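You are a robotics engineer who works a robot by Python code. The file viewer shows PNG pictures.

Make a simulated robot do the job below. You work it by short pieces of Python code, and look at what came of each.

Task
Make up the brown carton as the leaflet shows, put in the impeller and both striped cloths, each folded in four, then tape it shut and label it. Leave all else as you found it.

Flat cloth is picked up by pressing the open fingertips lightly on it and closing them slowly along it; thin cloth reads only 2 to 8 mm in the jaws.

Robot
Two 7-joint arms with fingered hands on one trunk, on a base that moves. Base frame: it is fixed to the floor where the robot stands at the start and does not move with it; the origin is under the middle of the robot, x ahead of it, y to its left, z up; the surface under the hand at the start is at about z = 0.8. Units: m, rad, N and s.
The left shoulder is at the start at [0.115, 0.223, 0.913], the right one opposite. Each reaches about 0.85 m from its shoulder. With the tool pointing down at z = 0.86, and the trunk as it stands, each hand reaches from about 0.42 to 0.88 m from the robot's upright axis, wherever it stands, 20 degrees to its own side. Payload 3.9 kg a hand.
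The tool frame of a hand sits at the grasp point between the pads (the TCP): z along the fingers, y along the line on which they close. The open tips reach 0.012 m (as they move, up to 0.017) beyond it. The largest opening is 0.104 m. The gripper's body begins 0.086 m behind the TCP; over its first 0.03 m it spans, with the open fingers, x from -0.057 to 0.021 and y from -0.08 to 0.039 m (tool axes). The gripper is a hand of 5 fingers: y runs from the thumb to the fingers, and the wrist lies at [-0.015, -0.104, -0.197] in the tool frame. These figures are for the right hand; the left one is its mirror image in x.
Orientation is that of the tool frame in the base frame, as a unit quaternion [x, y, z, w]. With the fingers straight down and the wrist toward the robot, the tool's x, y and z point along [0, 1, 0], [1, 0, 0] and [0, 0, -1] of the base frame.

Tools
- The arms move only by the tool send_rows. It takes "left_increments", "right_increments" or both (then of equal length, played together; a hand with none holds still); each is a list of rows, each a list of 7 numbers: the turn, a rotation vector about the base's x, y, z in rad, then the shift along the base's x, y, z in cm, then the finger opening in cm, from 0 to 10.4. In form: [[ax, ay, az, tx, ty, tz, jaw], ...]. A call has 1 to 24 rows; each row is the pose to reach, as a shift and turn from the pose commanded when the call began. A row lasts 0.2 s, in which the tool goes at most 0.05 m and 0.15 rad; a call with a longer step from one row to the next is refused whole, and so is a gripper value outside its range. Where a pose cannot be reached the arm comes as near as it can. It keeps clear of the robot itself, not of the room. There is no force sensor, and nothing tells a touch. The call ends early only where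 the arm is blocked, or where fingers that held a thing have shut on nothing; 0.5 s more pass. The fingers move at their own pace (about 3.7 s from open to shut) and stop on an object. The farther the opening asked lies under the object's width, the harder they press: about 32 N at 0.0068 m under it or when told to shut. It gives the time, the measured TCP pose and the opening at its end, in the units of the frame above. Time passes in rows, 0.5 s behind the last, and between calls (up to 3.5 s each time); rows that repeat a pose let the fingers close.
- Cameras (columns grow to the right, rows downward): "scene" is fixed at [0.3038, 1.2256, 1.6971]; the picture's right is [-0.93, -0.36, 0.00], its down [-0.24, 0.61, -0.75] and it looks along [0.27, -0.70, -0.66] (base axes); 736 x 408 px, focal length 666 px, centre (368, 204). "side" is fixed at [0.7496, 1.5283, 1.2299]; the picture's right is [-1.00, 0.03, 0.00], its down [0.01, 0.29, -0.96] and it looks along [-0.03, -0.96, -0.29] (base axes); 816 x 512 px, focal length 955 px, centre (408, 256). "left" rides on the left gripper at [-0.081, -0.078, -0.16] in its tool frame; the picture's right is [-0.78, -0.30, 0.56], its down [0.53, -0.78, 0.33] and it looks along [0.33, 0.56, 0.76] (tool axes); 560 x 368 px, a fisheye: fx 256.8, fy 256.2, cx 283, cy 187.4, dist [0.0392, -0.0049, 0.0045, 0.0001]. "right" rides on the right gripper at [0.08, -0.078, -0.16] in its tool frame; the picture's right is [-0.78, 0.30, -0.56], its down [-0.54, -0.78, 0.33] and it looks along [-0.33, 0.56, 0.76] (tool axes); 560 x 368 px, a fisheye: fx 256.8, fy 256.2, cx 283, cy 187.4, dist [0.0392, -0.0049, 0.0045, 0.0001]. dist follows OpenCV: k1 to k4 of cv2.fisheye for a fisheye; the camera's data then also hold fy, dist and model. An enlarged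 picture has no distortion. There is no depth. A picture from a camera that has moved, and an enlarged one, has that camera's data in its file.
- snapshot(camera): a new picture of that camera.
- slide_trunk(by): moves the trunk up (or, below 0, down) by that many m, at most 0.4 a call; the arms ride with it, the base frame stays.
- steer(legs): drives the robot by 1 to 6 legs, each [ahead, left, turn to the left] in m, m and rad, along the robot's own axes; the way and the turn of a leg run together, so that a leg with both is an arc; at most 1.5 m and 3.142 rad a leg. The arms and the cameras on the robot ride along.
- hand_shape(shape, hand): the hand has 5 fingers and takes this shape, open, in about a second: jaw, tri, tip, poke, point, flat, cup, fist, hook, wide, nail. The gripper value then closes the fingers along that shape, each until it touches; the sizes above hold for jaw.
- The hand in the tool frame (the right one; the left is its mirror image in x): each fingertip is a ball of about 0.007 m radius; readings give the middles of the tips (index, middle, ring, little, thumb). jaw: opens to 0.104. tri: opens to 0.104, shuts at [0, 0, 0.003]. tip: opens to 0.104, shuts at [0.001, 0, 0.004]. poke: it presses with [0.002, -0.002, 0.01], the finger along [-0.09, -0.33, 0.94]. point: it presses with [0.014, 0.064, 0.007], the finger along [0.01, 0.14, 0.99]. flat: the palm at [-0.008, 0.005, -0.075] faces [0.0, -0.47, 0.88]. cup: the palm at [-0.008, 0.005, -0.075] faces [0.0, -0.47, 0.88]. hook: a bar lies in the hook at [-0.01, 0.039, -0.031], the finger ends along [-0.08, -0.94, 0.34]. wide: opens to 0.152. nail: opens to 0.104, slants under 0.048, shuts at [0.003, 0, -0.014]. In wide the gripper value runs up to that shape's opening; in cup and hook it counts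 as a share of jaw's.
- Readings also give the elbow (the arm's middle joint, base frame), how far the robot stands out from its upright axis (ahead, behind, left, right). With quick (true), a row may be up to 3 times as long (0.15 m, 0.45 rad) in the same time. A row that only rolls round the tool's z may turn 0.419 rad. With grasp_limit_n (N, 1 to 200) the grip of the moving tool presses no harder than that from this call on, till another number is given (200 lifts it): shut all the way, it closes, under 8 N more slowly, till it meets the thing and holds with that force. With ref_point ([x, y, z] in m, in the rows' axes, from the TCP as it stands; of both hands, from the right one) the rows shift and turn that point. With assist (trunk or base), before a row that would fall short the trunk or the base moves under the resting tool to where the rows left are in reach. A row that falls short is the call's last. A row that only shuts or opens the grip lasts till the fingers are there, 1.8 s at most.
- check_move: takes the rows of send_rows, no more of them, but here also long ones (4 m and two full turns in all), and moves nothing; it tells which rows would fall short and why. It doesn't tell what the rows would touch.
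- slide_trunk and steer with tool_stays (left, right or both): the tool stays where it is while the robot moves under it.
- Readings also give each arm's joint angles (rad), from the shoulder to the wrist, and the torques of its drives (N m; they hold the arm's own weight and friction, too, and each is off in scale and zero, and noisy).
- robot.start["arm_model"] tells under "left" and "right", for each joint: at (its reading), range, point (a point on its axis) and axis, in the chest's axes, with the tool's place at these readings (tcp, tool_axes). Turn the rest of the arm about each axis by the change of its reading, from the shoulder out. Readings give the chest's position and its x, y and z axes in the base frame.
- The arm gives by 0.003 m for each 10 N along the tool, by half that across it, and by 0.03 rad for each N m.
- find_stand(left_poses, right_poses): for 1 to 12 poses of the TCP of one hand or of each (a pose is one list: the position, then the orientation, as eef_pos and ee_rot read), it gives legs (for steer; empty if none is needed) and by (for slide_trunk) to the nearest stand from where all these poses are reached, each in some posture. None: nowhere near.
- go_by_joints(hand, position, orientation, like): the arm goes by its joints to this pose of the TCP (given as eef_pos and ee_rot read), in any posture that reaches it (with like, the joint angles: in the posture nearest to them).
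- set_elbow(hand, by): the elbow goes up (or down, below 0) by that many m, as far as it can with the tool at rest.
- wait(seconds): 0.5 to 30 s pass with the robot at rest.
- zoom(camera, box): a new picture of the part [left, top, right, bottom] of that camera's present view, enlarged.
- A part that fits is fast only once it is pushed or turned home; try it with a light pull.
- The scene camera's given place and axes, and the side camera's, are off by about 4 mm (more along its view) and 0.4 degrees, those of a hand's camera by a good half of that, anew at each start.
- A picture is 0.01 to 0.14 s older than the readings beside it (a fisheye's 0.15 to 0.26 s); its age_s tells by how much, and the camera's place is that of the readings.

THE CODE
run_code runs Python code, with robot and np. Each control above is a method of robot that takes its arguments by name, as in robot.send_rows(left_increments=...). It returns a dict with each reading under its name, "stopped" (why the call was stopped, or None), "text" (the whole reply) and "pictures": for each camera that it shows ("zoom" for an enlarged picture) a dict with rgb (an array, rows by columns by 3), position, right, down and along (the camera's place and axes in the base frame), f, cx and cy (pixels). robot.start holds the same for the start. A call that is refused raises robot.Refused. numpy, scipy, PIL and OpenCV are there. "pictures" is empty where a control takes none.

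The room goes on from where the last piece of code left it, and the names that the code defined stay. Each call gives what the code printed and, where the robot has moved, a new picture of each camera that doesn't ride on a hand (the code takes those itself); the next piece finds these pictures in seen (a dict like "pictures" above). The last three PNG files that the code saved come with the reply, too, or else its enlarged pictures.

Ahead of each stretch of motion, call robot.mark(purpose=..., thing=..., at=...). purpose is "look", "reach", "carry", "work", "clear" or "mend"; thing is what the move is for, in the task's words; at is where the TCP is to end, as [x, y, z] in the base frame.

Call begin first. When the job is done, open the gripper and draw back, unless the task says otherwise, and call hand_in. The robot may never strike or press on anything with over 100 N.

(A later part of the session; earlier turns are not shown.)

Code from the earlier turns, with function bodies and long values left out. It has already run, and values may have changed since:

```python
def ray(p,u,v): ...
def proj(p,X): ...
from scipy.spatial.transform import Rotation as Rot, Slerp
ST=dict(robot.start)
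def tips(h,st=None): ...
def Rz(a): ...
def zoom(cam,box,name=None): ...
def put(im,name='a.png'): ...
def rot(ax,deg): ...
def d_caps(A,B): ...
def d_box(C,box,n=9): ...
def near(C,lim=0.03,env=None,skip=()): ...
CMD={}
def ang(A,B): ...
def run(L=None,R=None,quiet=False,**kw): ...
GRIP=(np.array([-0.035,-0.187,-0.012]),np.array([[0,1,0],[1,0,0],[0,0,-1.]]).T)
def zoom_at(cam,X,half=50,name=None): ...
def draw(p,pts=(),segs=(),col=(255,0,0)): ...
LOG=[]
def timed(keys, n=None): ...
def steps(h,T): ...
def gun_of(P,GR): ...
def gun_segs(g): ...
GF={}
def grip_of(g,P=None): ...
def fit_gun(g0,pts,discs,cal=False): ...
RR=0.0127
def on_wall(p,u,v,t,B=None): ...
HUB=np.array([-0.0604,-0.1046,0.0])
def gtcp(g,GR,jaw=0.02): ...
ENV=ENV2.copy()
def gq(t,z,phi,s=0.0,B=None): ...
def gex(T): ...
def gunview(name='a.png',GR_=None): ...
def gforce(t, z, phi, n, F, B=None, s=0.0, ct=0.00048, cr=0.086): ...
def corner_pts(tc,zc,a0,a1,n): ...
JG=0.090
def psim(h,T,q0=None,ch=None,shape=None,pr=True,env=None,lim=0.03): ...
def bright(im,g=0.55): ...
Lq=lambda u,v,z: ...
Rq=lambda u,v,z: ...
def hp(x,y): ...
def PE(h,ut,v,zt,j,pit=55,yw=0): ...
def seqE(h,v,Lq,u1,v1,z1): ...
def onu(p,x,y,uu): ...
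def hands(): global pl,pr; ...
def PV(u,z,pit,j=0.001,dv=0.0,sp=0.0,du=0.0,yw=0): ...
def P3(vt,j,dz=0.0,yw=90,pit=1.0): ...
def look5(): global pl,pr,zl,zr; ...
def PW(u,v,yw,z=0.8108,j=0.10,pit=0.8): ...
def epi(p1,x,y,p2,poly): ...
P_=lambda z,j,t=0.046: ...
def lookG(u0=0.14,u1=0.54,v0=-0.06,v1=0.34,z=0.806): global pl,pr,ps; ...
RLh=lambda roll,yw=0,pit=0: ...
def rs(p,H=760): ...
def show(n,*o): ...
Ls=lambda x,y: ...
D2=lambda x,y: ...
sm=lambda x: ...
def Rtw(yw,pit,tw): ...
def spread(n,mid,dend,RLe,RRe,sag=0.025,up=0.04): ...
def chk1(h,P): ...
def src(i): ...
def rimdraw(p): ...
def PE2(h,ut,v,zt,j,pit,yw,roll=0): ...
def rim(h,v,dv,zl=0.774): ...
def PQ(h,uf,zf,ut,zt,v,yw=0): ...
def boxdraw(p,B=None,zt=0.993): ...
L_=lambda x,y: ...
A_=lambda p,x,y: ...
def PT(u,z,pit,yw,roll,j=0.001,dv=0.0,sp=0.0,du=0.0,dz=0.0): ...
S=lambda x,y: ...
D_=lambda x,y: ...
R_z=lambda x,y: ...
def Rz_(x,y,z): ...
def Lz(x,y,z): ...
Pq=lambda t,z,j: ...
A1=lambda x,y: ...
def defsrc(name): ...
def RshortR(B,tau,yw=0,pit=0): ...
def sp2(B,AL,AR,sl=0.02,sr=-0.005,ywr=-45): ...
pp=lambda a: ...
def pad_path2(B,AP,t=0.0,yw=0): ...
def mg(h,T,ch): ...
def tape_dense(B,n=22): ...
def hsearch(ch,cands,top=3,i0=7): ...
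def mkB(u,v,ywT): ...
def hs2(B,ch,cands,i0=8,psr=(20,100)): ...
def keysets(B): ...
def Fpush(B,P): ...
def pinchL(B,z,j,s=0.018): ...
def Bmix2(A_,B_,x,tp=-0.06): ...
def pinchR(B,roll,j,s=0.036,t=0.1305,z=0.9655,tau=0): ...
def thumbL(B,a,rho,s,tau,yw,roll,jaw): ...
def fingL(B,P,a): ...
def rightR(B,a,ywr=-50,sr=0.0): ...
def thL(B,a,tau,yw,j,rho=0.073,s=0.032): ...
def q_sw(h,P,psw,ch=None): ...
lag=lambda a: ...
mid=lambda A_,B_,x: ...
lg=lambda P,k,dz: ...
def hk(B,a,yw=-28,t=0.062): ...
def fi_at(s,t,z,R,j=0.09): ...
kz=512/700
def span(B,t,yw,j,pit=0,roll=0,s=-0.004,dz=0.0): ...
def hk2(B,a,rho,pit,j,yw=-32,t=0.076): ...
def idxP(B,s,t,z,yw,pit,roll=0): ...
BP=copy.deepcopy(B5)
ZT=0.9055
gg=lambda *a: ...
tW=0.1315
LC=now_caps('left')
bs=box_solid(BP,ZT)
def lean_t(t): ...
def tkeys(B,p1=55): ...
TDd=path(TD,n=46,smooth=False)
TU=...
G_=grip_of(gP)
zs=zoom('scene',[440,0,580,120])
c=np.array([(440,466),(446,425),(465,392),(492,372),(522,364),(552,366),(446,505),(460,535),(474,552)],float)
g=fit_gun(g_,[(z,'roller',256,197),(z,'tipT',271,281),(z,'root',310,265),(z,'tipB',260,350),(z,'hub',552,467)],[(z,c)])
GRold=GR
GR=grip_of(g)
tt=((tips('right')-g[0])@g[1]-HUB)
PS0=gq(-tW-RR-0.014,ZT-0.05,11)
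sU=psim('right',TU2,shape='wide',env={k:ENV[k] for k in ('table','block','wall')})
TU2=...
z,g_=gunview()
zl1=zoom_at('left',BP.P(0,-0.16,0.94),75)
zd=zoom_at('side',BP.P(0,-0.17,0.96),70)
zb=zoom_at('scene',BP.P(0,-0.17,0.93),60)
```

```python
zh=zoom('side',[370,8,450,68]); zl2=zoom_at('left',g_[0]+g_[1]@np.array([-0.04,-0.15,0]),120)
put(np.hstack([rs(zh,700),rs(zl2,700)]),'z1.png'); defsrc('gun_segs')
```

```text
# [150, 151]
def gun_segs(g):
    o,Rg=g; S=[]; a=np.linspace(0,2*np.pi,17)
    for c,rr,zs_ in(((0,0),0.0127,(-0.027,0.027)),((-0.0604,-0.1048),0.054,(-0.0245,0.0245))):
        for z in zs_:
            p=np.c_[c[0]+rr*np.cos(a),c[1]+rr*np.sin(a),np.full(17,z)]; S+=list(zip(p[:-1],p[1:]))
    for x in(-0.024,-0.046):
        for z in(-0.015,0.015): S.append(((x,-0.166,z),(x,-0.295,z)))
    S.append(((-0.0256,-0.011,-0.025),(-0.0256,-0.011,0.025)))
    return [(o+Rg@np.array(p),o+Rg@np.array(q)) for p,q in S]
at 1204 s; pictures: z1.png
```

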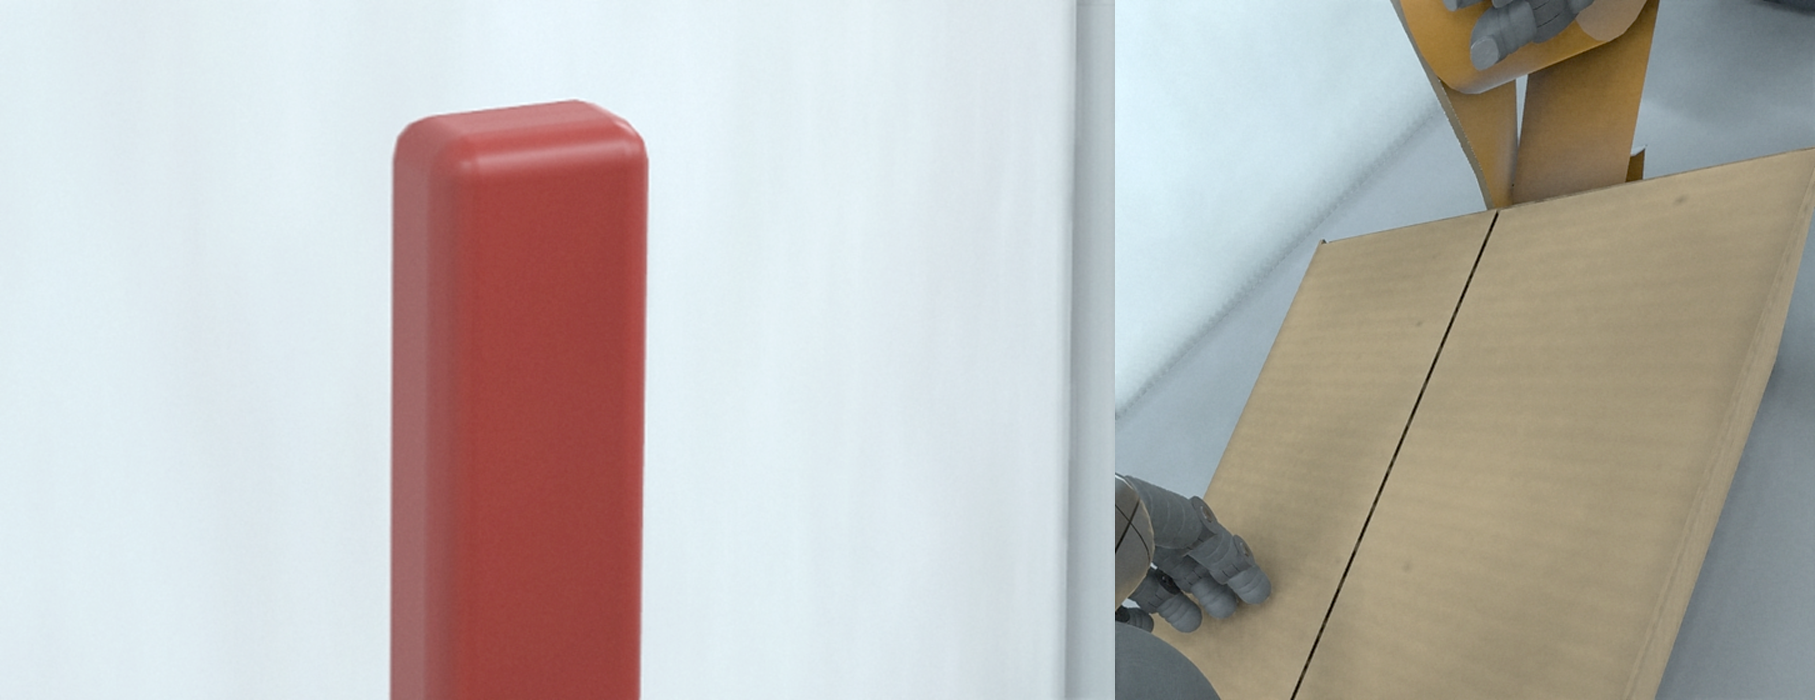

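```python
c=np.array([(442,466),(447,425),(466,393),(492,373),(522,365),(552,366),(448,507),(461,536),(475,553)],float)
pts=[(z,'roller',258,182),(z,'tipT',274,269),(z,'root',313,254),(z,'tipB',253,343),(z,'hub',555,468),(zh,'hEnd',521*kz,124*kz),(zl1,'tipT',526*0.8,188*0.8)]
g=fit_gun(g_,pts,[(z,c)])
print([(k,np.round(proj(p,g[0]+g[1]@GF[k])-[u,v],1).tolist()) for p,k,u,v in pts])
Gn=grip_of(g); print(BP.inv(g[0]).round(4),(g[1].T@Rz(BP.yaw)).round(3))
tt=((tips('right')-g[0])@g[1]-HUB); print(tt.round(4),np.hypot(tt[:,0],tt[:,1]).round(4))
put(np.hstack([rs({'rgb':draw(zl1,segs=gun_segs(g))},600),rs({'rgb':draw(zd,segs=gun_segs(g))},600)]),'z1.png')
wall=[(BP.P(s,-0.1315,z0_),BP.P(s2,-0.1315,z1_)) for s,z0_,s2,z1_ in ((-0.092,0.801,0.092,0.801),(-0.092,0.9025,0.092,0.9025),(-0.092,0.801,-0.092,0.9025),(0.092,0.801,0.092,0.9025),(0,0.801,0,0.9025))]
zr_=zoom('right',[70,20,330,280]); put(np.hstack([rs({'rgb':draw(zr_,segs=gun_segs(g)+wall)},800),rs({'rgb':draw(zb,segs=gun_segs(g))},600)[:,300:900].repeat(1,0).copy().__array__() if 0 else np.zeros((800,1,3),np.uint8)]),'z2.png')
```

```text
gun res 2.3 0.58
[('roller', [2.0, 0.2]), ('tipT', [-3.8, 0.6]), ('root', [4.5, 5.1]), ('tipB', [-6.0, -1.8]), ('hub', [-0.2, -0.6]), ('hEnd', [0.9, -1.4]), ('tipT', [0.2, 0.4])]
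grip pos [-0.0588 -0.0981  0.0101] rot xyz [  4.    1.1 -14.3]
[-0.008  -0.1605  0.8542] [[ 0.017  0.98  -0.199]
 [-0.099 -0.196 -0.975]
 [-0.995  0.036  0.094]]
[[ 0.0632 -0.0022  0.0086]
 [ 0.055  -0.0167  0.0039]
 [ 0.0482 -0.0327  0.0056]
 [ 0.0393 -0.0485  0.0211]
 [-0.0549  0.0208  0.0105]] [0.0633 0.0575 0.0582 0.0624 0.0587]
at 1204 s; pictures: z1.png, z2.png
```

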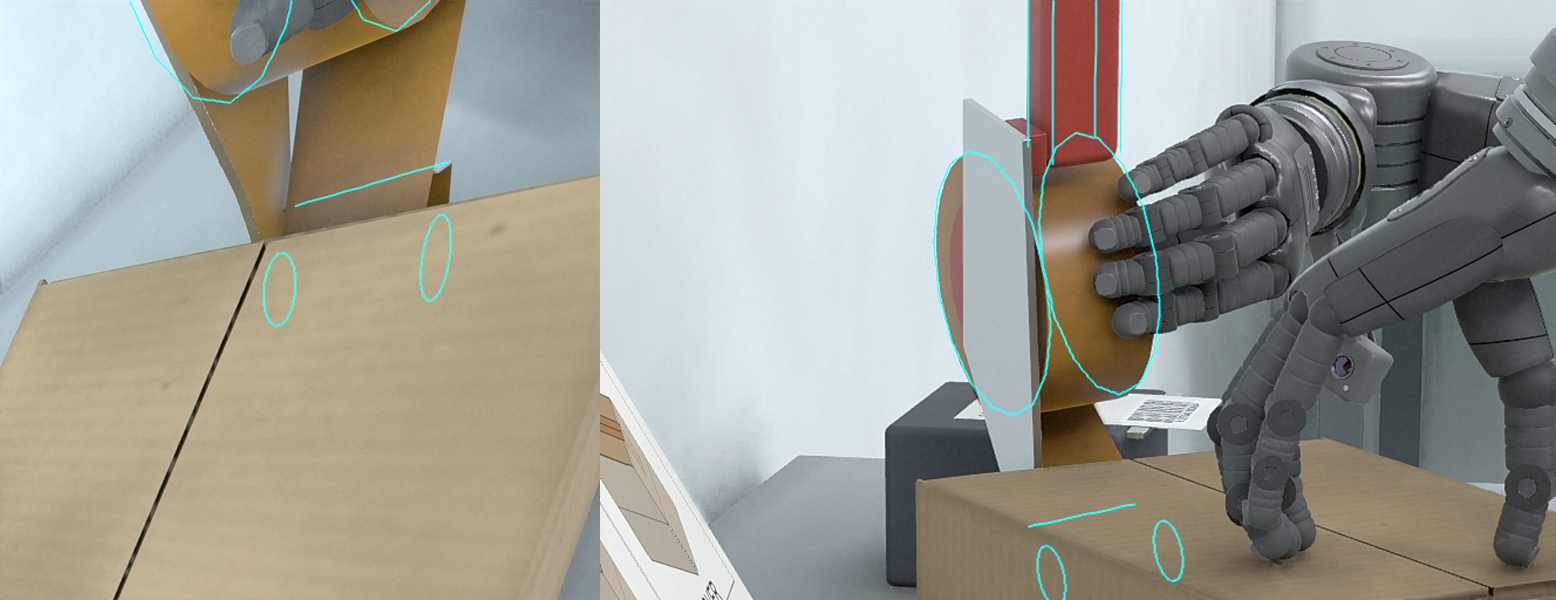

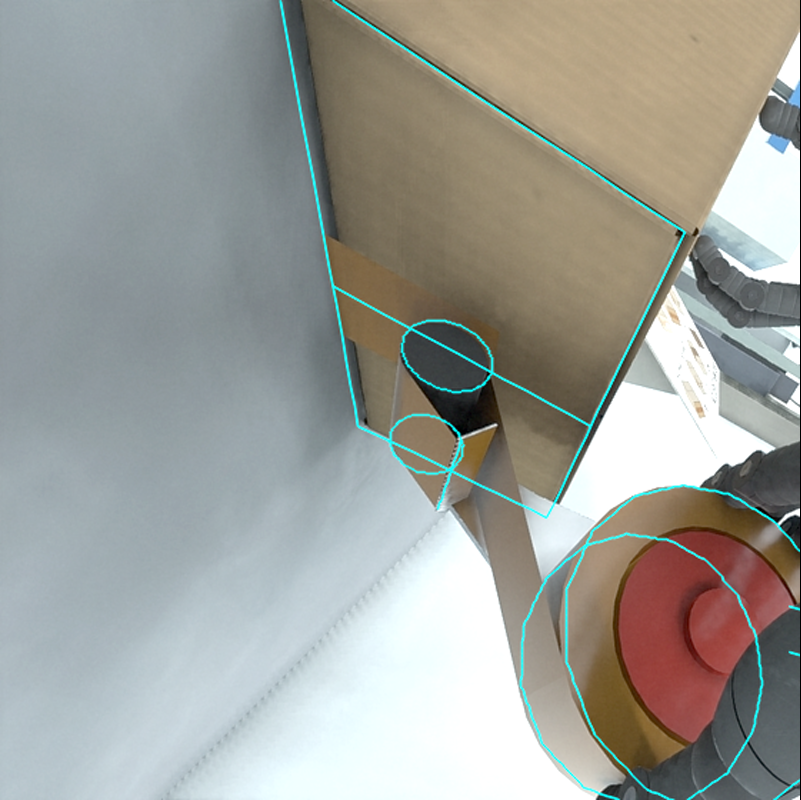

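```python
GR=Gn
tR=-0.1305; tRe=tR+0.0015
KA=[gq(tR-RR-0.008,ZT-0.05,11),gq(tR-RR-0.001,ZT-0.05,11),gforce(tRe-RR,ZT-0.05,11,(-1,0),3.5),gforce(tRe-RR,ZT-0.05,11,(-1,0),6.5),gforce(tRe-RR,ZT-0.049,11,(-1,0),6.5),gforce(tRe-RR,ZT-0.040,11,(-1,0),6.5)]
KA=timed([(0,CMD['right']),(3,KA[0])])+KA[1:]
K1=[gforce(tRe-RR,z_,11.5,(-1,0),6.4) for z_ in (ZT-0.031,ZT-0.021,ZT-0.011)]
K1+=[gforce(t_,z_,ph,n_,F) for (t_,z_,n_),ph,F in zip(corner_pts(tRe+0.001,ZT-0.001,175,90,5),(12,12,12.5,13,14),(6.2,6,6,6.3,7))]
K1+=[gforce(t_,ZT+RR,lean_t(t_),(0,1),7.8) for t_ in np.arange(-0.117,-0.043,0.012)]
sA=psim('right',KA+K1,shape='wide'); print([round(float(a[0][6]),2) for a in sA[::2]])
print([round(float(d_caps(a[1]+e,LC)),3) for a,e in zip(sA,gex(KA+K1))][-8:]); print(steps('right',KA+K1),len(KA+K1))
print(chk1('right',KA+K1))
print(np.array([BP.inv(gun_of(P,GR)[0]) for P in KA+K1]).round(3).tolist())
```

```text
right n 23 ikerr 0.0000 margin 0.03 (J7 row 2) elbow z min 0.943 q [ 0.55  0.43 -0.3   1.7   1.69 -1.11 -2.58] {'gunroll': (0.004, 5)}
[-2.89, -2.97, -2.94, -2.91, -2.86, -2.8, -2.76, -2.75, -2.73, -2.68, -2.63, -2.58]
[0.117, 0.105, 0.092, 0.079, 0.066, 0.054, 0.042, 0.03]
(np.float64(0.015), np.float64(0.049)) 23
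every row is in reach
[[-0.006, -0.159, 0.854], [-0.002, -0.154, 0.855], [-0.0, -0.151, 0.855], [-0.0, -0.144, 0.855], [-0.0, -0.136, 0.855], [0.0, -0.131, 0.857], [0.0, -0.131, 0.858], [0.0, -0.131, 0.867], [0.0, -0.131, 0.875], [0.0, -0.131, 0.885], [0.0, -0.131, 0.895], [0.0, -0.131, 0.906], [-0.0, -0.132, 0.909], [0.0, -0.132, 0.911], [-0.0, -0.131, 0.912], [0.0, -0.13, 0.912], [-0.0, -0.119, 0.912], [0.0, -0.107, 0.912], [-0.0, -0.095, 0.912], [0.0, -0.083, 0.913], [0.0, -0.071, 0.913], [-0.0, -0.058, 0.913], [0.0, -0.046, 0.913]]
at 1204 s; pictures: scene, side
```

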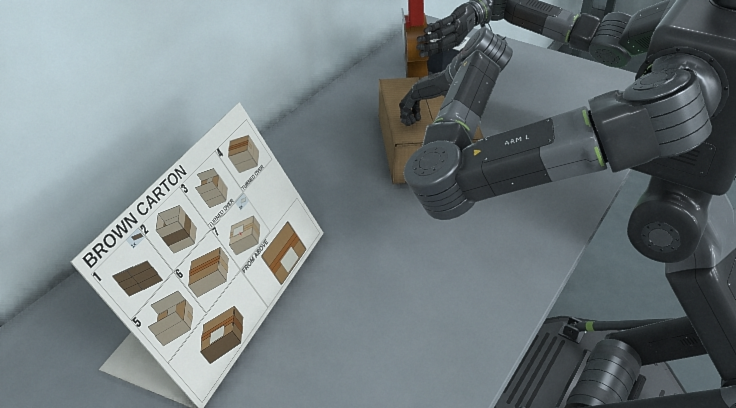

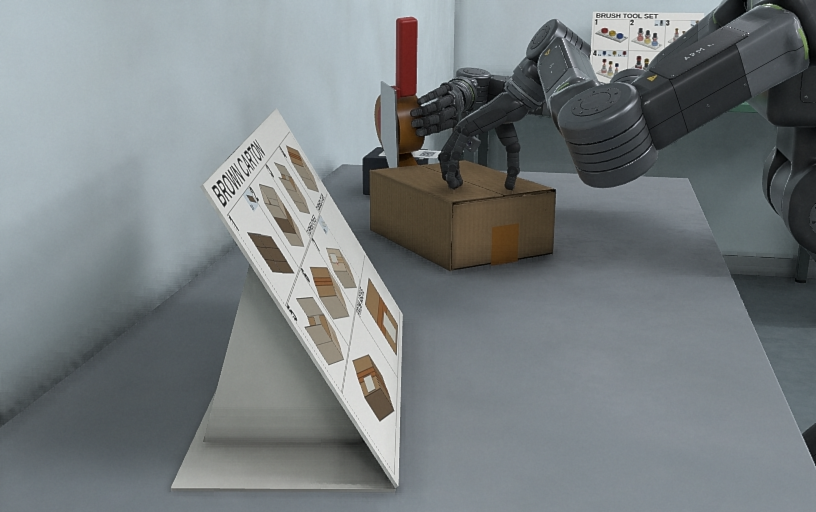

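```python
def on_gun(p,u,v,gz):
    o,d=ray(p,u,v); C=g[1].T@(o-g[0]); D=g[1].T@d; return C+D*(gz-C[2])/D[2]
for x,y in ((1197,165),(1203,350),(1210,545),(1127,116),(1124,400),(1168,548)): print((x,y),on_gun(zd,(x-700)*kz,y*kz,-0.029).round(4))
for x,y in ((163,2),(228,110),(270,205),(297,280)): print('L',(x,y),on_gun(zl1,x*0.8,y*0.8,-0.029).round(4))
for ph in (11,14,17):
    P=gforce(tRe-RR,ZT-0.05,ph,(-1,0),6.5); s_=psim('right',timed([(0,CMD['right']),(3,gq(tR-RR-0.008,ZT-0.05,ph)),(6,P)]),shape='wide',pr=False); print(ph,[round(float(a[0][6]),2) for a in s_])
```

```text
(1197, 165) [-0.019  -0.1793 -0.029 ]
(1203, 350) [-0.0143 -0.1152 -0.029 ]
(1210, 545) [-0.0086 -0.0452 -0.029 ]
(1127, 116) [-0.0726 -0.1795 -0.029 ]
(1124, 400) [-0.0766 -0.0737 -0.029 ]
(1168, 548) [-0.0416 -0.0308 -0.029 ]
L (163, 2) [-0.0176 -0.1125 -0.029 ]
L (228, 110) [-0.0174 -0.0787 -0.029 ]
L (270, 205) [-0.0123 -0.0486 -0.029 ]
L (297, 280) [-0.0055 -0.0236 -0.029 ]
11 [-2.89, -2.93, -2.97, -2.95, -2.93, -2.92]
14 [-2.89, -2.93, -2.97, -2.95, -2.93, -2.92]
17 [-2.89, -2.94, -2.98, -2.95, -2.93, -2.92]
at 1204 s; pictures: none, as the robot has not moved
```

```python
P=gq(tR-RR-0.008,ZT-0.05,11)
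for psw in (12,24,30,36,42,48):
    q,el_=q_sw('right',P,psw); print(psw,q.round(2),el_.round(3))
print(ST['right_elbow'])
q0,_=q_sw('right',CMD['right'],30)
s_=psim('right',KA+K1+TDd[16:],q0=q0,shape='wide'); print([round(float(a[0][6]),2) for a in s_[:10]], q_sw('right',CMD['right'],30)[1])
```

```text
12 [ 0.73  0.28  0.02  0.98  1.74 -1.5  -2.92] [ 0.296 -0.202  0.965]
24 [ 0.73  0.38 -0.17  0.98  1.93 -1.4  -2.94] [ 0.286 -0.226  0.973]
30 [ 0.74  0.43 -0.27  0.98  2.02 -1.35 -2.96] [ 0.282 -0.238  0.979]
36 [ 0.76  0.47 -0.37  0.98  2.12 -1.31 -2.99] [ 0.279 -0.249  0.986]
42 [ 0.76  0.47 -0.37  0.98  2.12 -1.31 -2.99] [ 0.279 -0.249  0.986]
48 [ 0.76  0.47 -0.37  0.98  2.12 -1.31 -2.99] [ 0.279 -0.249  0.986]
[0.279, -0.254, 0.99]
right n 53 ikerr 0.0000 margin 0.05 (J7 row 2) elbow z min 0.912 q [ 0.52  0.24 -0.98  2.16  0.53 -1.02 -1.84] {'gunroll': (0.004, 5)}
[-2.87, -2.92, -2.95, -2.93, -2.91, -2.9, -2.89, -2.87, -2.84, -2.81] [ 0.2822 -0.2416  0.982 ]
at 1204 s; pictures: none, as the robot has not moved
```

```python
def tiltg(P,dg):
    o,Rg=gun_of(P,GR); return gtcp((o,rot(BP.T,dg)@Rg),GR,JG)
print('present tilt check',[round(float(np.degrees(ang(tiltg(gq(-0.16,0.854,11),d_)[1],CMD['right'][1]))),1) for d_ in (-5,0,5)])
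KA=[tiltg(P,d_) for P,d_ in ((gq(tR-RR-0.008,ZT-0.05,11,-0.003),4.0),(gq(tR-RR-0.001,ZT-0.05,11,-0.0015),3),(gforce(tRe-RR,ZT-0.05,11,(-1,0),3.5,s=-0.001),2.2),(gforce(tRe-RR,ZT-0.05,11,(-1,0),6.5,s=-0.001),2),(gforce(tRe-RR,ZT-0.049,11,(-1,0),6.5,s=-0.001),2),(gforce(tRe-RR,ZT-0.040,11,(-1,0),6.5,s=-0.001),1.6))]
KA=timed([(0,CMD['right']),(2,KA[0])])+KA[1:]
K1=[tiltg(P,d_) for P,d_ in zip(K1,[1.2,0.8,0.4]+[0]*20)]
sA=psim('right',KA+K1,shape='wide'); print([round(float(a[0][6]),2) for a in sA[:12]])
c=chk1('right',KA+K1); print(c)
robot.mark(purpose='work',thing='tape',at=K1[-1][0].tolist())
if 'every' in c and min(a[0][6] for a in sA)>-2.95:
    try: run(None,KA)
    except RuntimeError as e: print('stop',e)
    z,g_=gunview(); print(BP.inv(g_[0]).round(4)); print(LOG[-2]['right_joint torques'],LOG[-1]['right_joint torques'])
```

```text
present tilt check [10.6, 5.8, 2.4]
right n 22 ikerr 0.0000 margin 0.10 (J7 row 2) elbow z min 0.944 q [ 0.55  0.44 -0.31  1.7   1.7  -1.1  -2.58] {'gunroll': (0.01, 4)}
[-2.88, -2.9, -2.9, -2.89, -2.88, -2.88, -2.86, -2.84, -2.82, -2.8, -2.77, -2.77]
every row is in reach
left p [0.5966 0.1058 0.9157] err mm [-0.7 -3.9 11.9] deg [-0.6 -0.1  0. ] w 0.0616 q [1.052, 0.443, -1.222, 1.974, 0.492, -1.689, 1.25]
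right p [ 0.7001 -0.131   0.9711] err mm [ 1.7 -3.4 -0.4] deg [-1.2 -0.7 -0.3] w 0.0964 q [0.724, 0.463, -0.323, 1.079, 2.072, -1.281, -2.878]
[-0.0007 -0.1377  0.865 ]
[17.66, 4.9, 5.58, 6.43, 2.13, 0.42, 0.07] [16.64, 0.09, 2.96, 7.29, 3.28, -1.12, 0.73]
at 1205 s; pictures: scene, side, a.png
```

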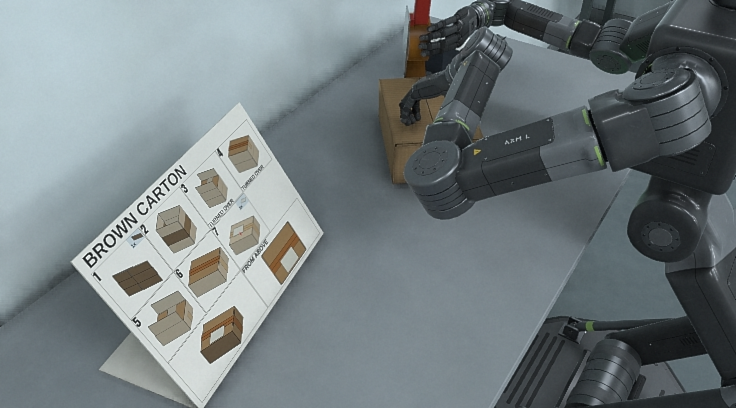

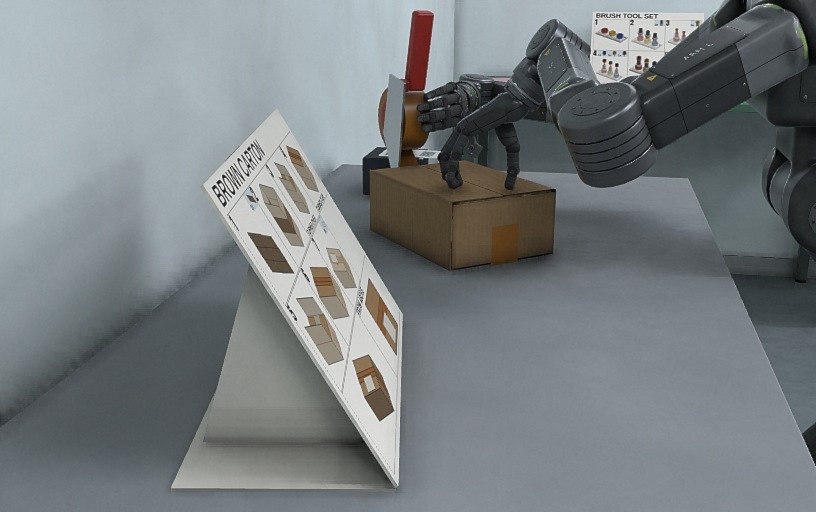

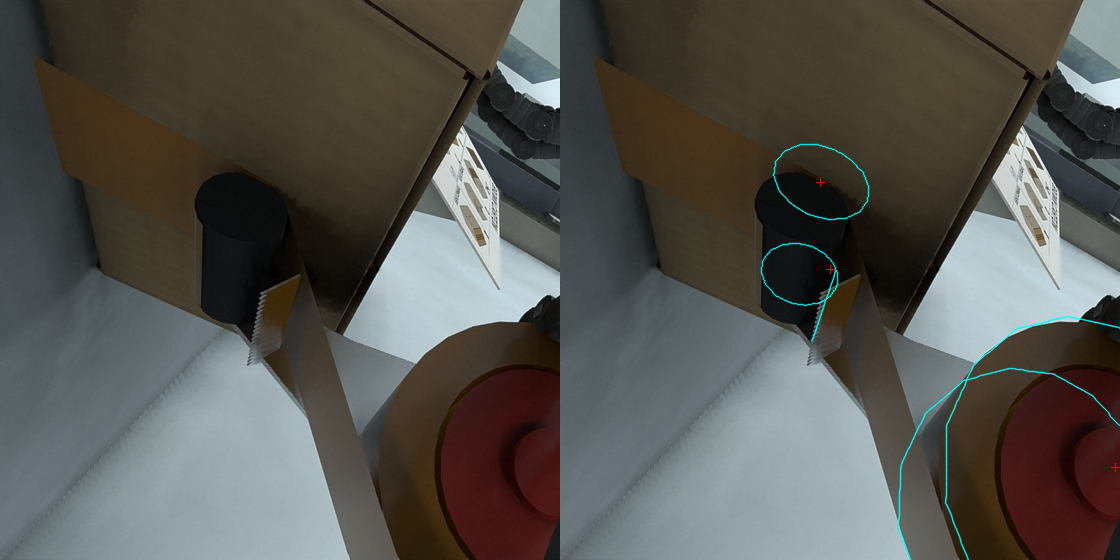

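```python
zh=zoom('side',[380,2,460,62]); put(np.hstack([rs(zh,560),bright(z['rgb'],0.55)]),'z1.png')
c=np.array([(441,470),(446,429),(465,397),(491,377),(521,369),(552,369),(447,511),(460,540),(471,555)],float)
def gfit(z,g_,r,tT,ro,tB,hub,c,extra=()):
    pts=[(z,'roller',*r),(z,'tipT',*tT),(z,'root',*ro),(z,'tipB',*tB),(z,'hub',*hub)]+list(extra)
    g=fit_gun(g_,pts,[(z,c)]); M_=Rz(BP.yaw).T@g[1]
    print('roller',BP.inv(g[0]).round(4),'lean %.1f'%np.degrees(np.arctan2(-M_[1,1],-M_[2,1])),'tilt(handle to far) %.1f'%np.degrees(np.arcsin(M_[2,2])),'yaw %.1f'%np.degrees(np.arcsin(-M_[1,2]))); return g
g=gfit(z,g_,(241,206),(262,292),(300,275),(248,365),(555,472),c)
```

```text
gun res 2.2 0.39
roller [ 0.0061 -0.1435  0.8656] lean 10.2 tilt(handle to far) -3.7 yaw -0.6
at 1205 s; pictures: z1.png
```

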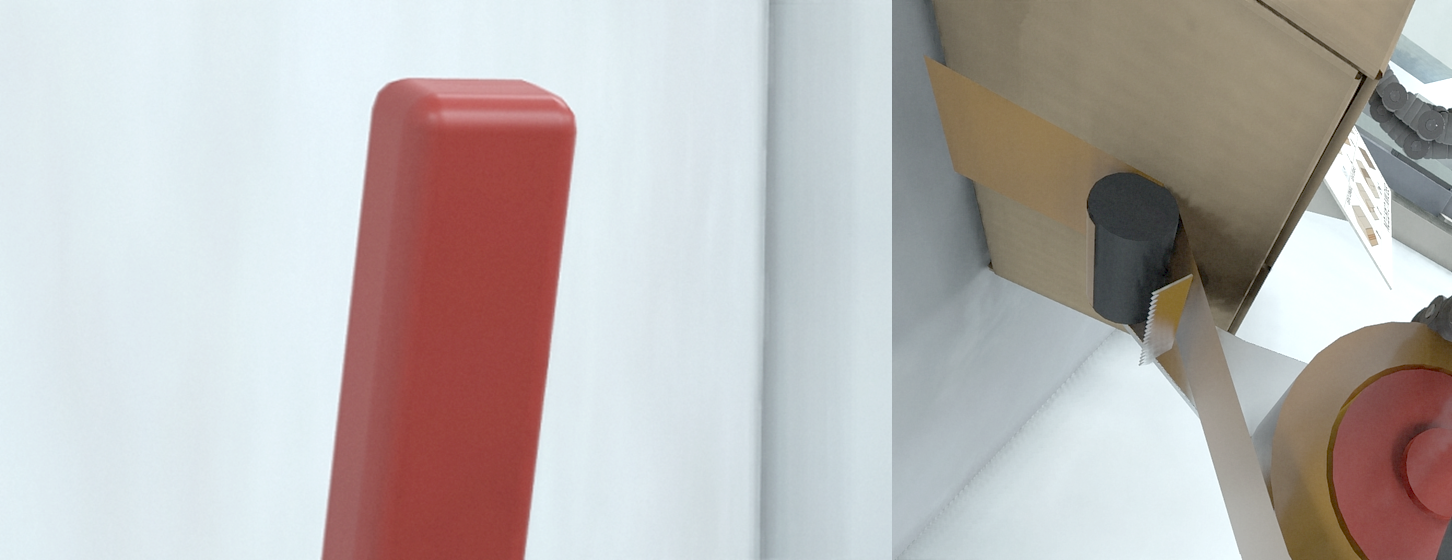

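```python
k5=512/560
g=gfit(z,g_,(241,206),(262,292),(300,275),(248,365),(555,472),c,[(zh,'hEnd',473*k5,90*k5)])
Gn=grip_of(g); tt=((tips('right')-g[0])@g[1]-HUB); print(tt.round(4),np.hypot(tt[:,0],tt[:,1]).round(4)); print(GRold[0],Rot.from_matrix(GRold[1]@GRIP[1].T).as_euler('xyz',degrees=True).round(1))
zl1=zoom_at('left',BP.P(0,-0.15,0.93),60); put(rs({'rgb':draw(zl1,segs=gun_segs(g))},700),'z1.png')
for u,v in ((34,58),(62,170),(220,160)): print(on_wall(z,u,v,-0.1305).round(4))
```

```text
gun res 2.3 0.56
roller [ 0.0049 -0.1444  0.8646] lean 11.4 tilt(handle to far) -1.0 yaw -1.1
grip pos [-0.0571 -0.0973  0.0105] rot xyz [  6.6   0.6 -16.9]
[[ 0.0632 -0.0022  0.0092]
 [ 0.0557 -0.0178  0.0042]
 [ 0.047  -0.034   0.0045]
 [ 0.0382 -0.0499  0.0199]
 [-0.0549  0.0227  0.01  ]] [0.0633 0.0585 0.058  0.0628 0.0593]
[-0.0599 -0.0984  0.0071] [  9.8   1.6 -10.1]
[-0.0184 -0.1305  0.8006]
[ 0.0288 -0.1305  0.8005]
[-0.0176 -0.1305  0.8507]
at 1205 s; pictures: z1.png
```

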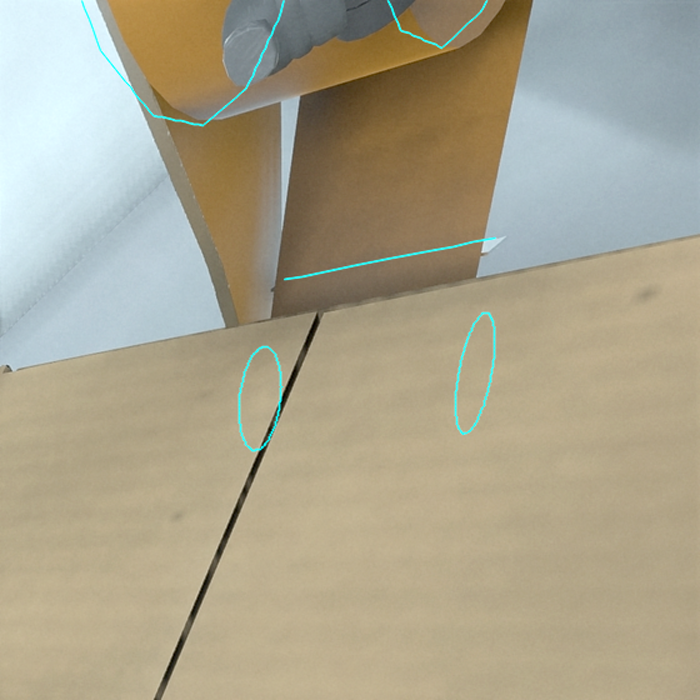

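```python
GR=(np.array([-0.0588,-0.0981,0.0105]),Rot.from_euler('xyz',[6.6,0.8,-14.3],degrees=True).as_matrix()@GRIP[1])
print('now',BP.inv(gun_of(CMD['right'],GR)[0]).round(4))
K1=[gforce(tRe-RR,z_,11.5,(-1,0),6.4,s=0.003) for z_ in (ZT-0.031,ZT-0.021,ZT-0.011)]
K1+=[gforce(t_,z_,ph,n_,F,s=0.0025) for (t_,z_,n_),ph,F in zip(corner_pts(tRe+0.001,ZT-0.001,175,90,5),(12,12,12.5,13,14),(6.2,6,6,6.3,7))]
K1+=[gforce(t_,ZT+RR,lean_t(t_),(0,1),7.8,s=np.interp(t_,[-0.12,-0.06],[0.002,0])) for t_ in np.arange(-0.117,-0.050,0.011)]
sA=psim('right',K1,shape='wide'); print([round(float(d_caps(a[1]+e,LC)),3) for a,e in zip(sA,gex(K1))][-5:],steps('right',K1),BP.inv(gun_of(K1[-1],GR)[0]).round(3))
c=chk1('right',K1); print(c)
if 'every' in c:
    try: run(None,K1)
    except RuntimeError as e: print('stop',e)
    z,g_=gunview(); print(BP.inv(g_[0]).round(4)); print(LOG[-1]['right_joint torques'])
    zl1=zoom_at('left',BP.P(0,-0.07,0.91),100); zb=zoom('scene',[360,20,500,150]); put(np.hstack([rs(zl1,700),rs(zb,700)[:,200:1100]]),'z1.png')
```

```text
now [ 0.0045 -0.1315  0.8669]
right n 15 ikerr 0.0000 margin 0.17 (J7 row 0) elbow z min 0.957 q [ 0.6   0.49 -0.36  1.68  1.74 -1.08 -2.54] {}
[0.081, 0.069, 0.058, 0.047, 0.036] (np.float64(0.014), np.float64(0.042)) [-0.    -0.052  0.913]
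every row is in reach
left p [0.5958 0.1064 0.9157] err mm [-1.5 -3.3 11.9] deg [-0.5 -0.   0. ] w 0.062 q [1.054, 0.442, -1.222, 1.972, 0.494, -1.689, 1.248]
right p [ 0.6462 -0.0318  1.0293] err mm [-0.9  0.7  3.4] deg [ 0.1 -0.3  0.2] w 0.0976 q [0.632, 0.559, -0.44, 1.688, 1.813, -1.009, -2.55]
[-0.     -0.0514  0.9162]
[11.13, 4.2, 3.6, 3.01, 0.68, 0.02, 0.3]
at 1209 s; pictures: scene, side, a.png, z1.png
```

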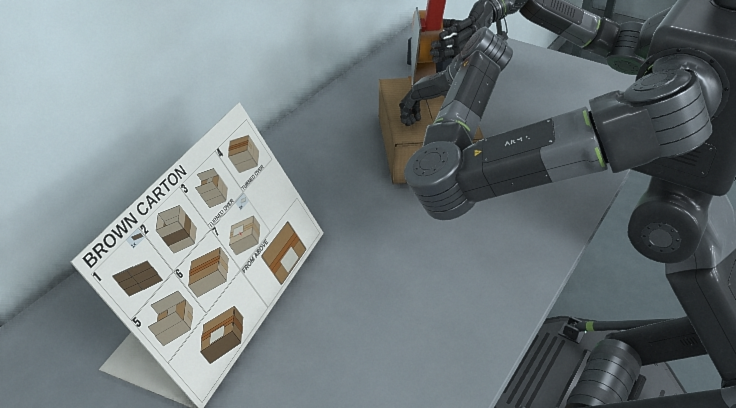

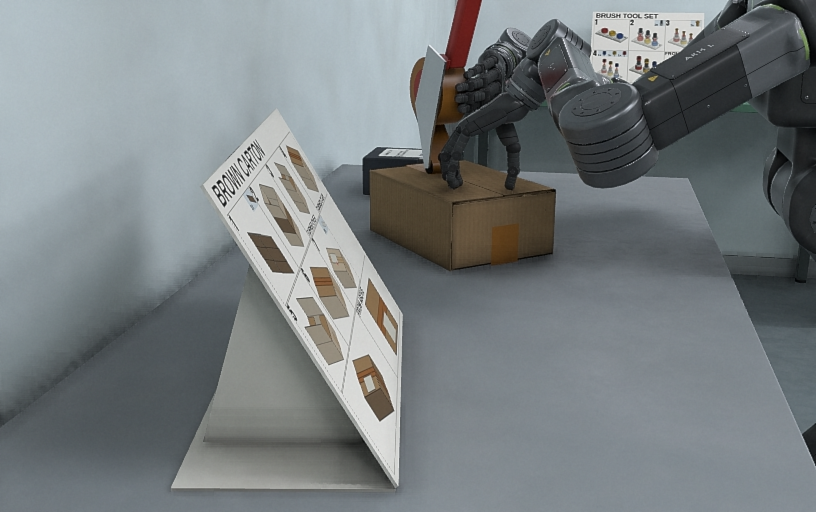

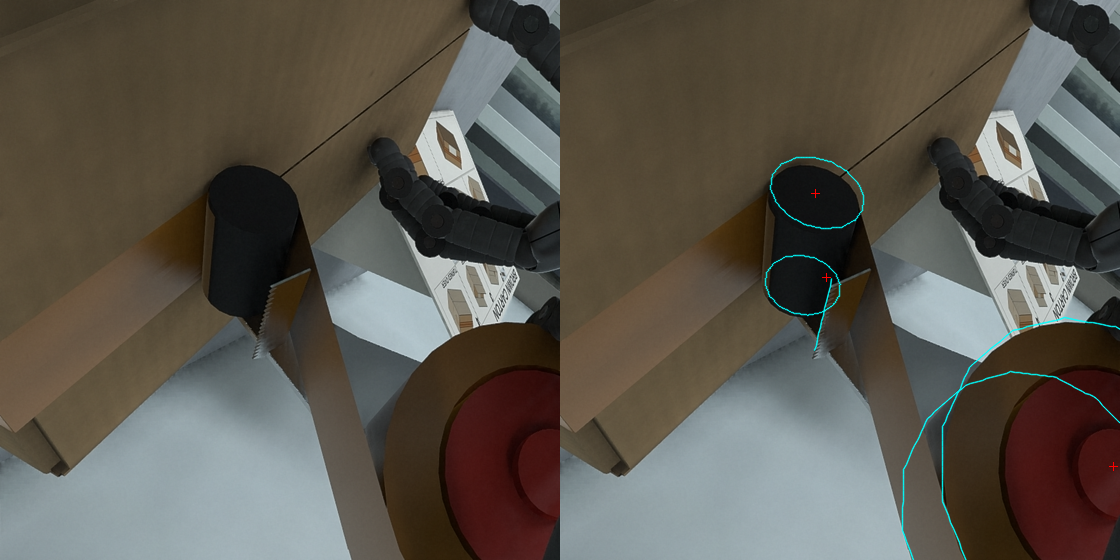

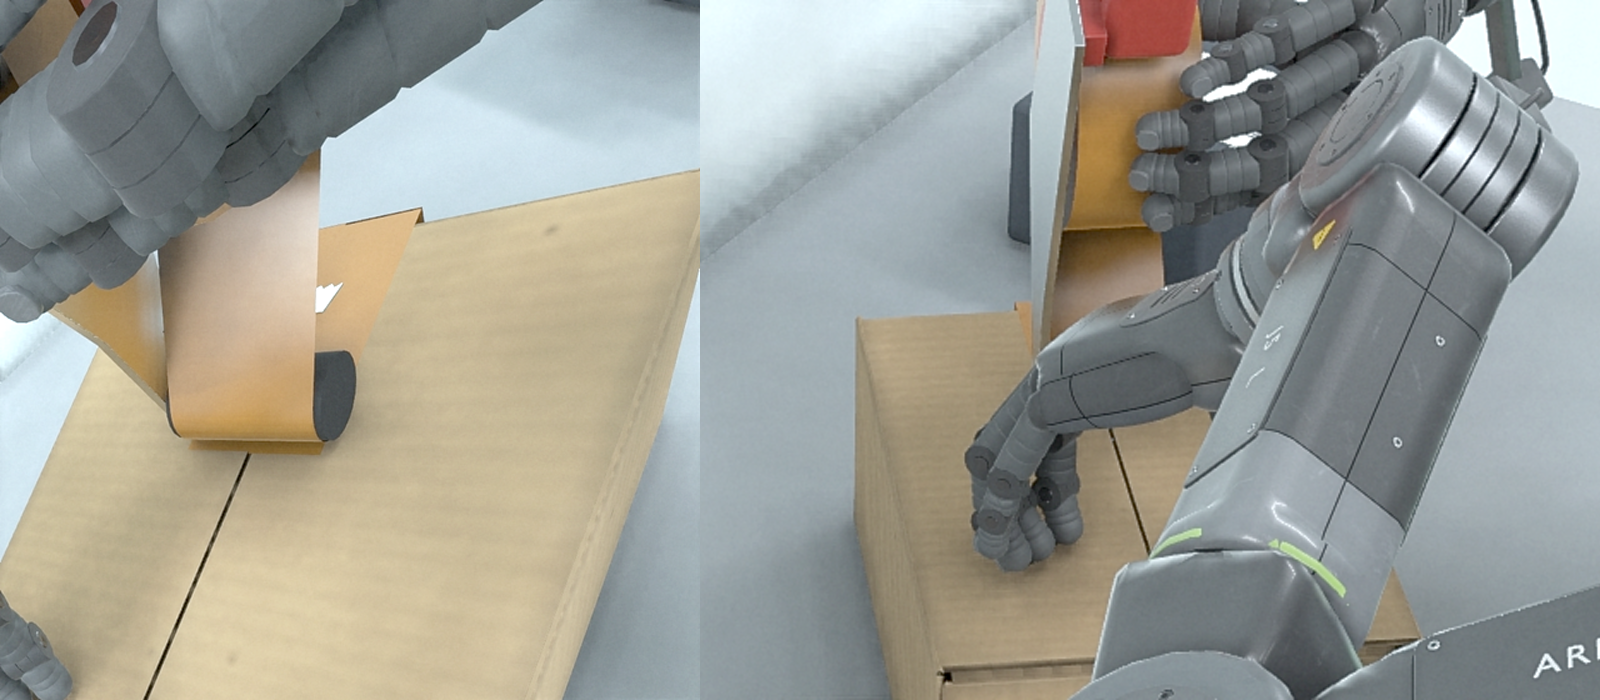

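```python
zr_=zoom_at('right',BP.P(-0.02,-0.115,0.895),75); zl1=zoom_at('left',BP.P(-0.02,-0.105,0.905),42); zd=zoom_at('side',BP.P(0.0,-0.10,0.91),28)
put(np.hstack([bright(rs(zr_,800),0.7),rs(zl1,800)]),'z1.png'); put(rs(zd,700),'z2.png')
```

```text
at 1209 s; pictures: z1.png, z2.png
```

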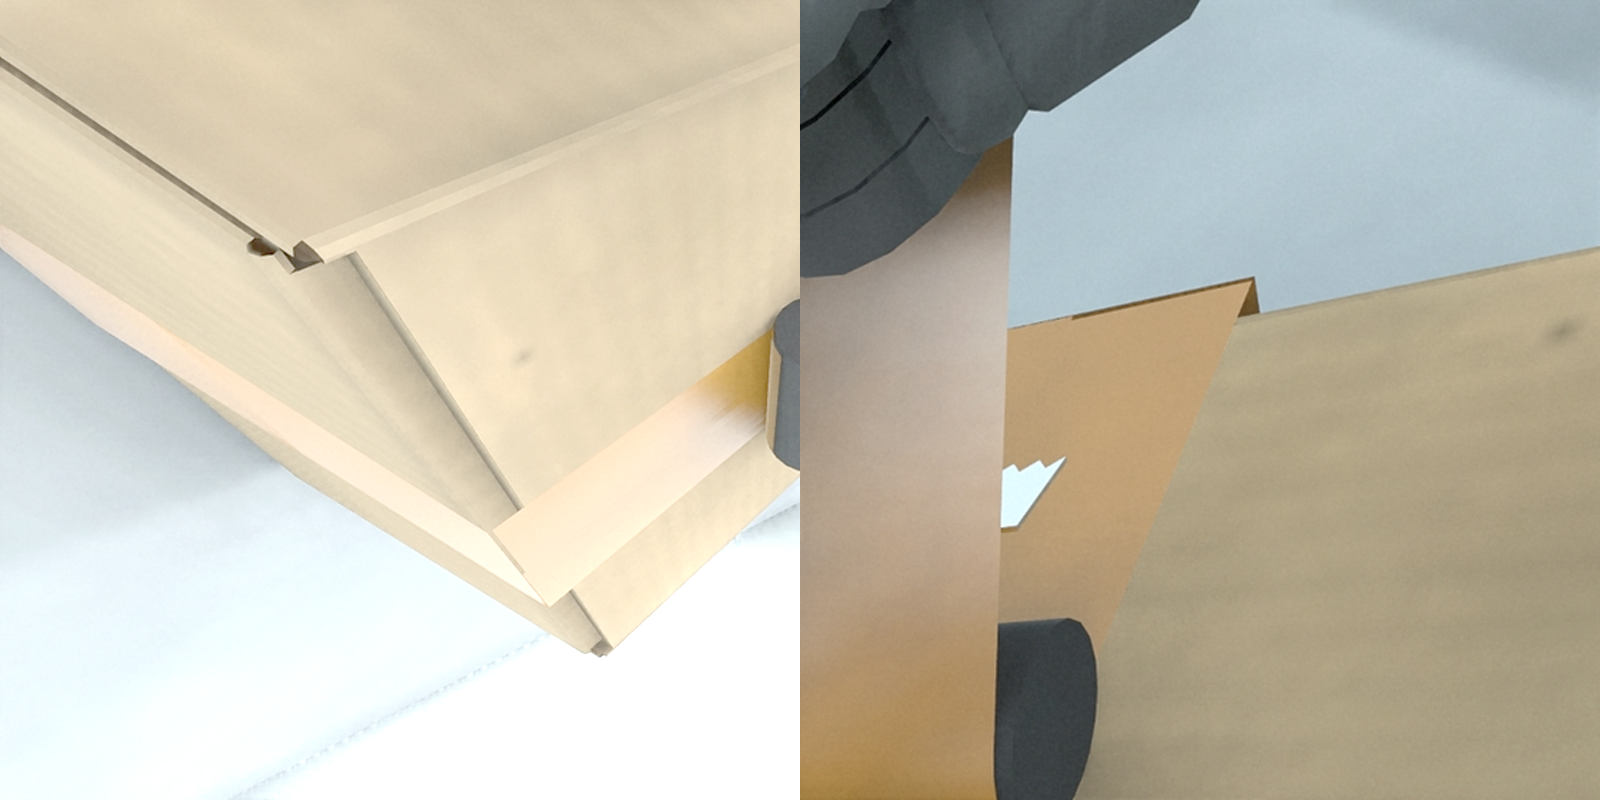

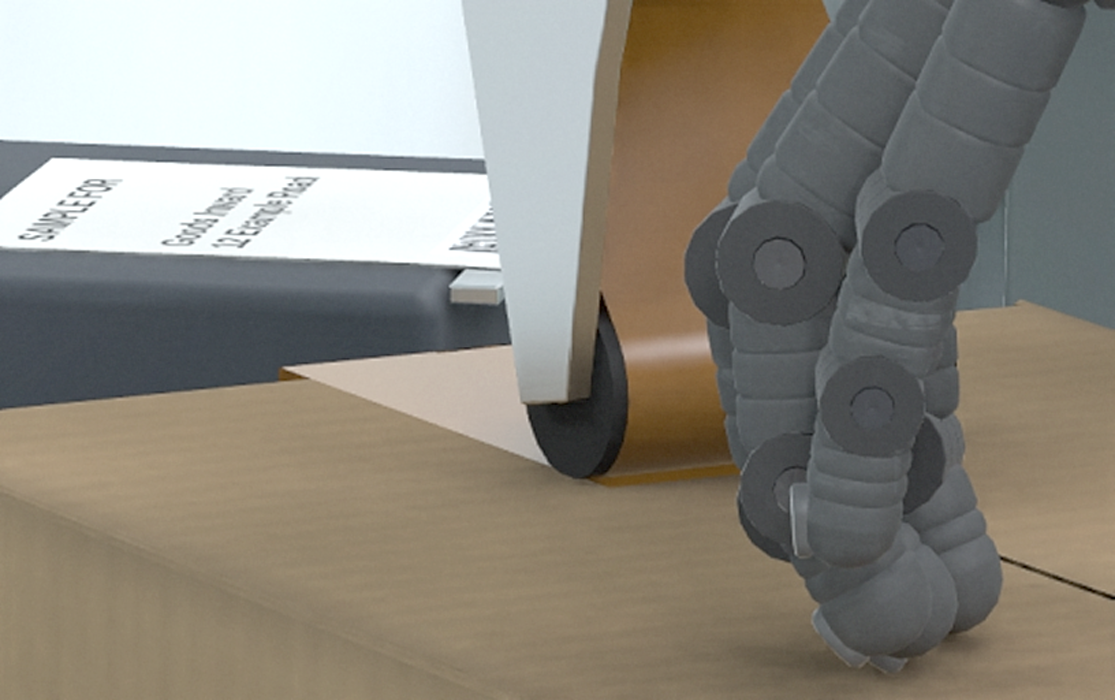

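```python
k8=0.7
X=show('corner',(zr_,495*k8,530*k8),(zl1,453*k8,279*k8)); print(BP.inv(X).round(4)); sc=BP.inv(X)[0]
def on_s(p,u,v,s):
    o,d=ray(p,u,v); O=BP.inv(o); D=d@Rz(BP.yaw); return O+D*(s-O[0])/D[0]
for x,y in ((495,530),(400,474),(300,412),(200,350),(165,328),(100,289),(5,229),(523,510),(650,420),(765,335)): print((x,y),on_s(zr_,x*k8,y*k8,sc).round(4))
zw=zoom_at('right',BP.P(-0.02,-0.131,0.865),45); put(rs(zw,900),'z1.png')
```

```text
corner [0.6678 0.0483 0.9072] [np.float64(1.9), np.float64(2.9)]
[-0.0251 -0.1319  0.9072]
(495, 530) [-0.0251 -0.1322  0.9077]
(400, 474) [-0.0251 -0.1329  0.8903]
(300, 412) [-0.0251 -0.1332  0.8726]
(200, 350) [-0.0251 -0.1335  0.8558]
(165, 328) [-0.0251 -0.1336  0.85  ]
(100, 289) [-0.0251 -0.1339  0.84  ]
(5, 229) [-0.0251 -0.1341  0.8254]
(523, 510) [-0.0251 -0.1267  0.9077]
(650, 420) [-0.0251 -0.0981  0.9078]
(765, 335) [-0.0251 -0.064   0.9073]
at 1209 s; pictures: z1.png
```

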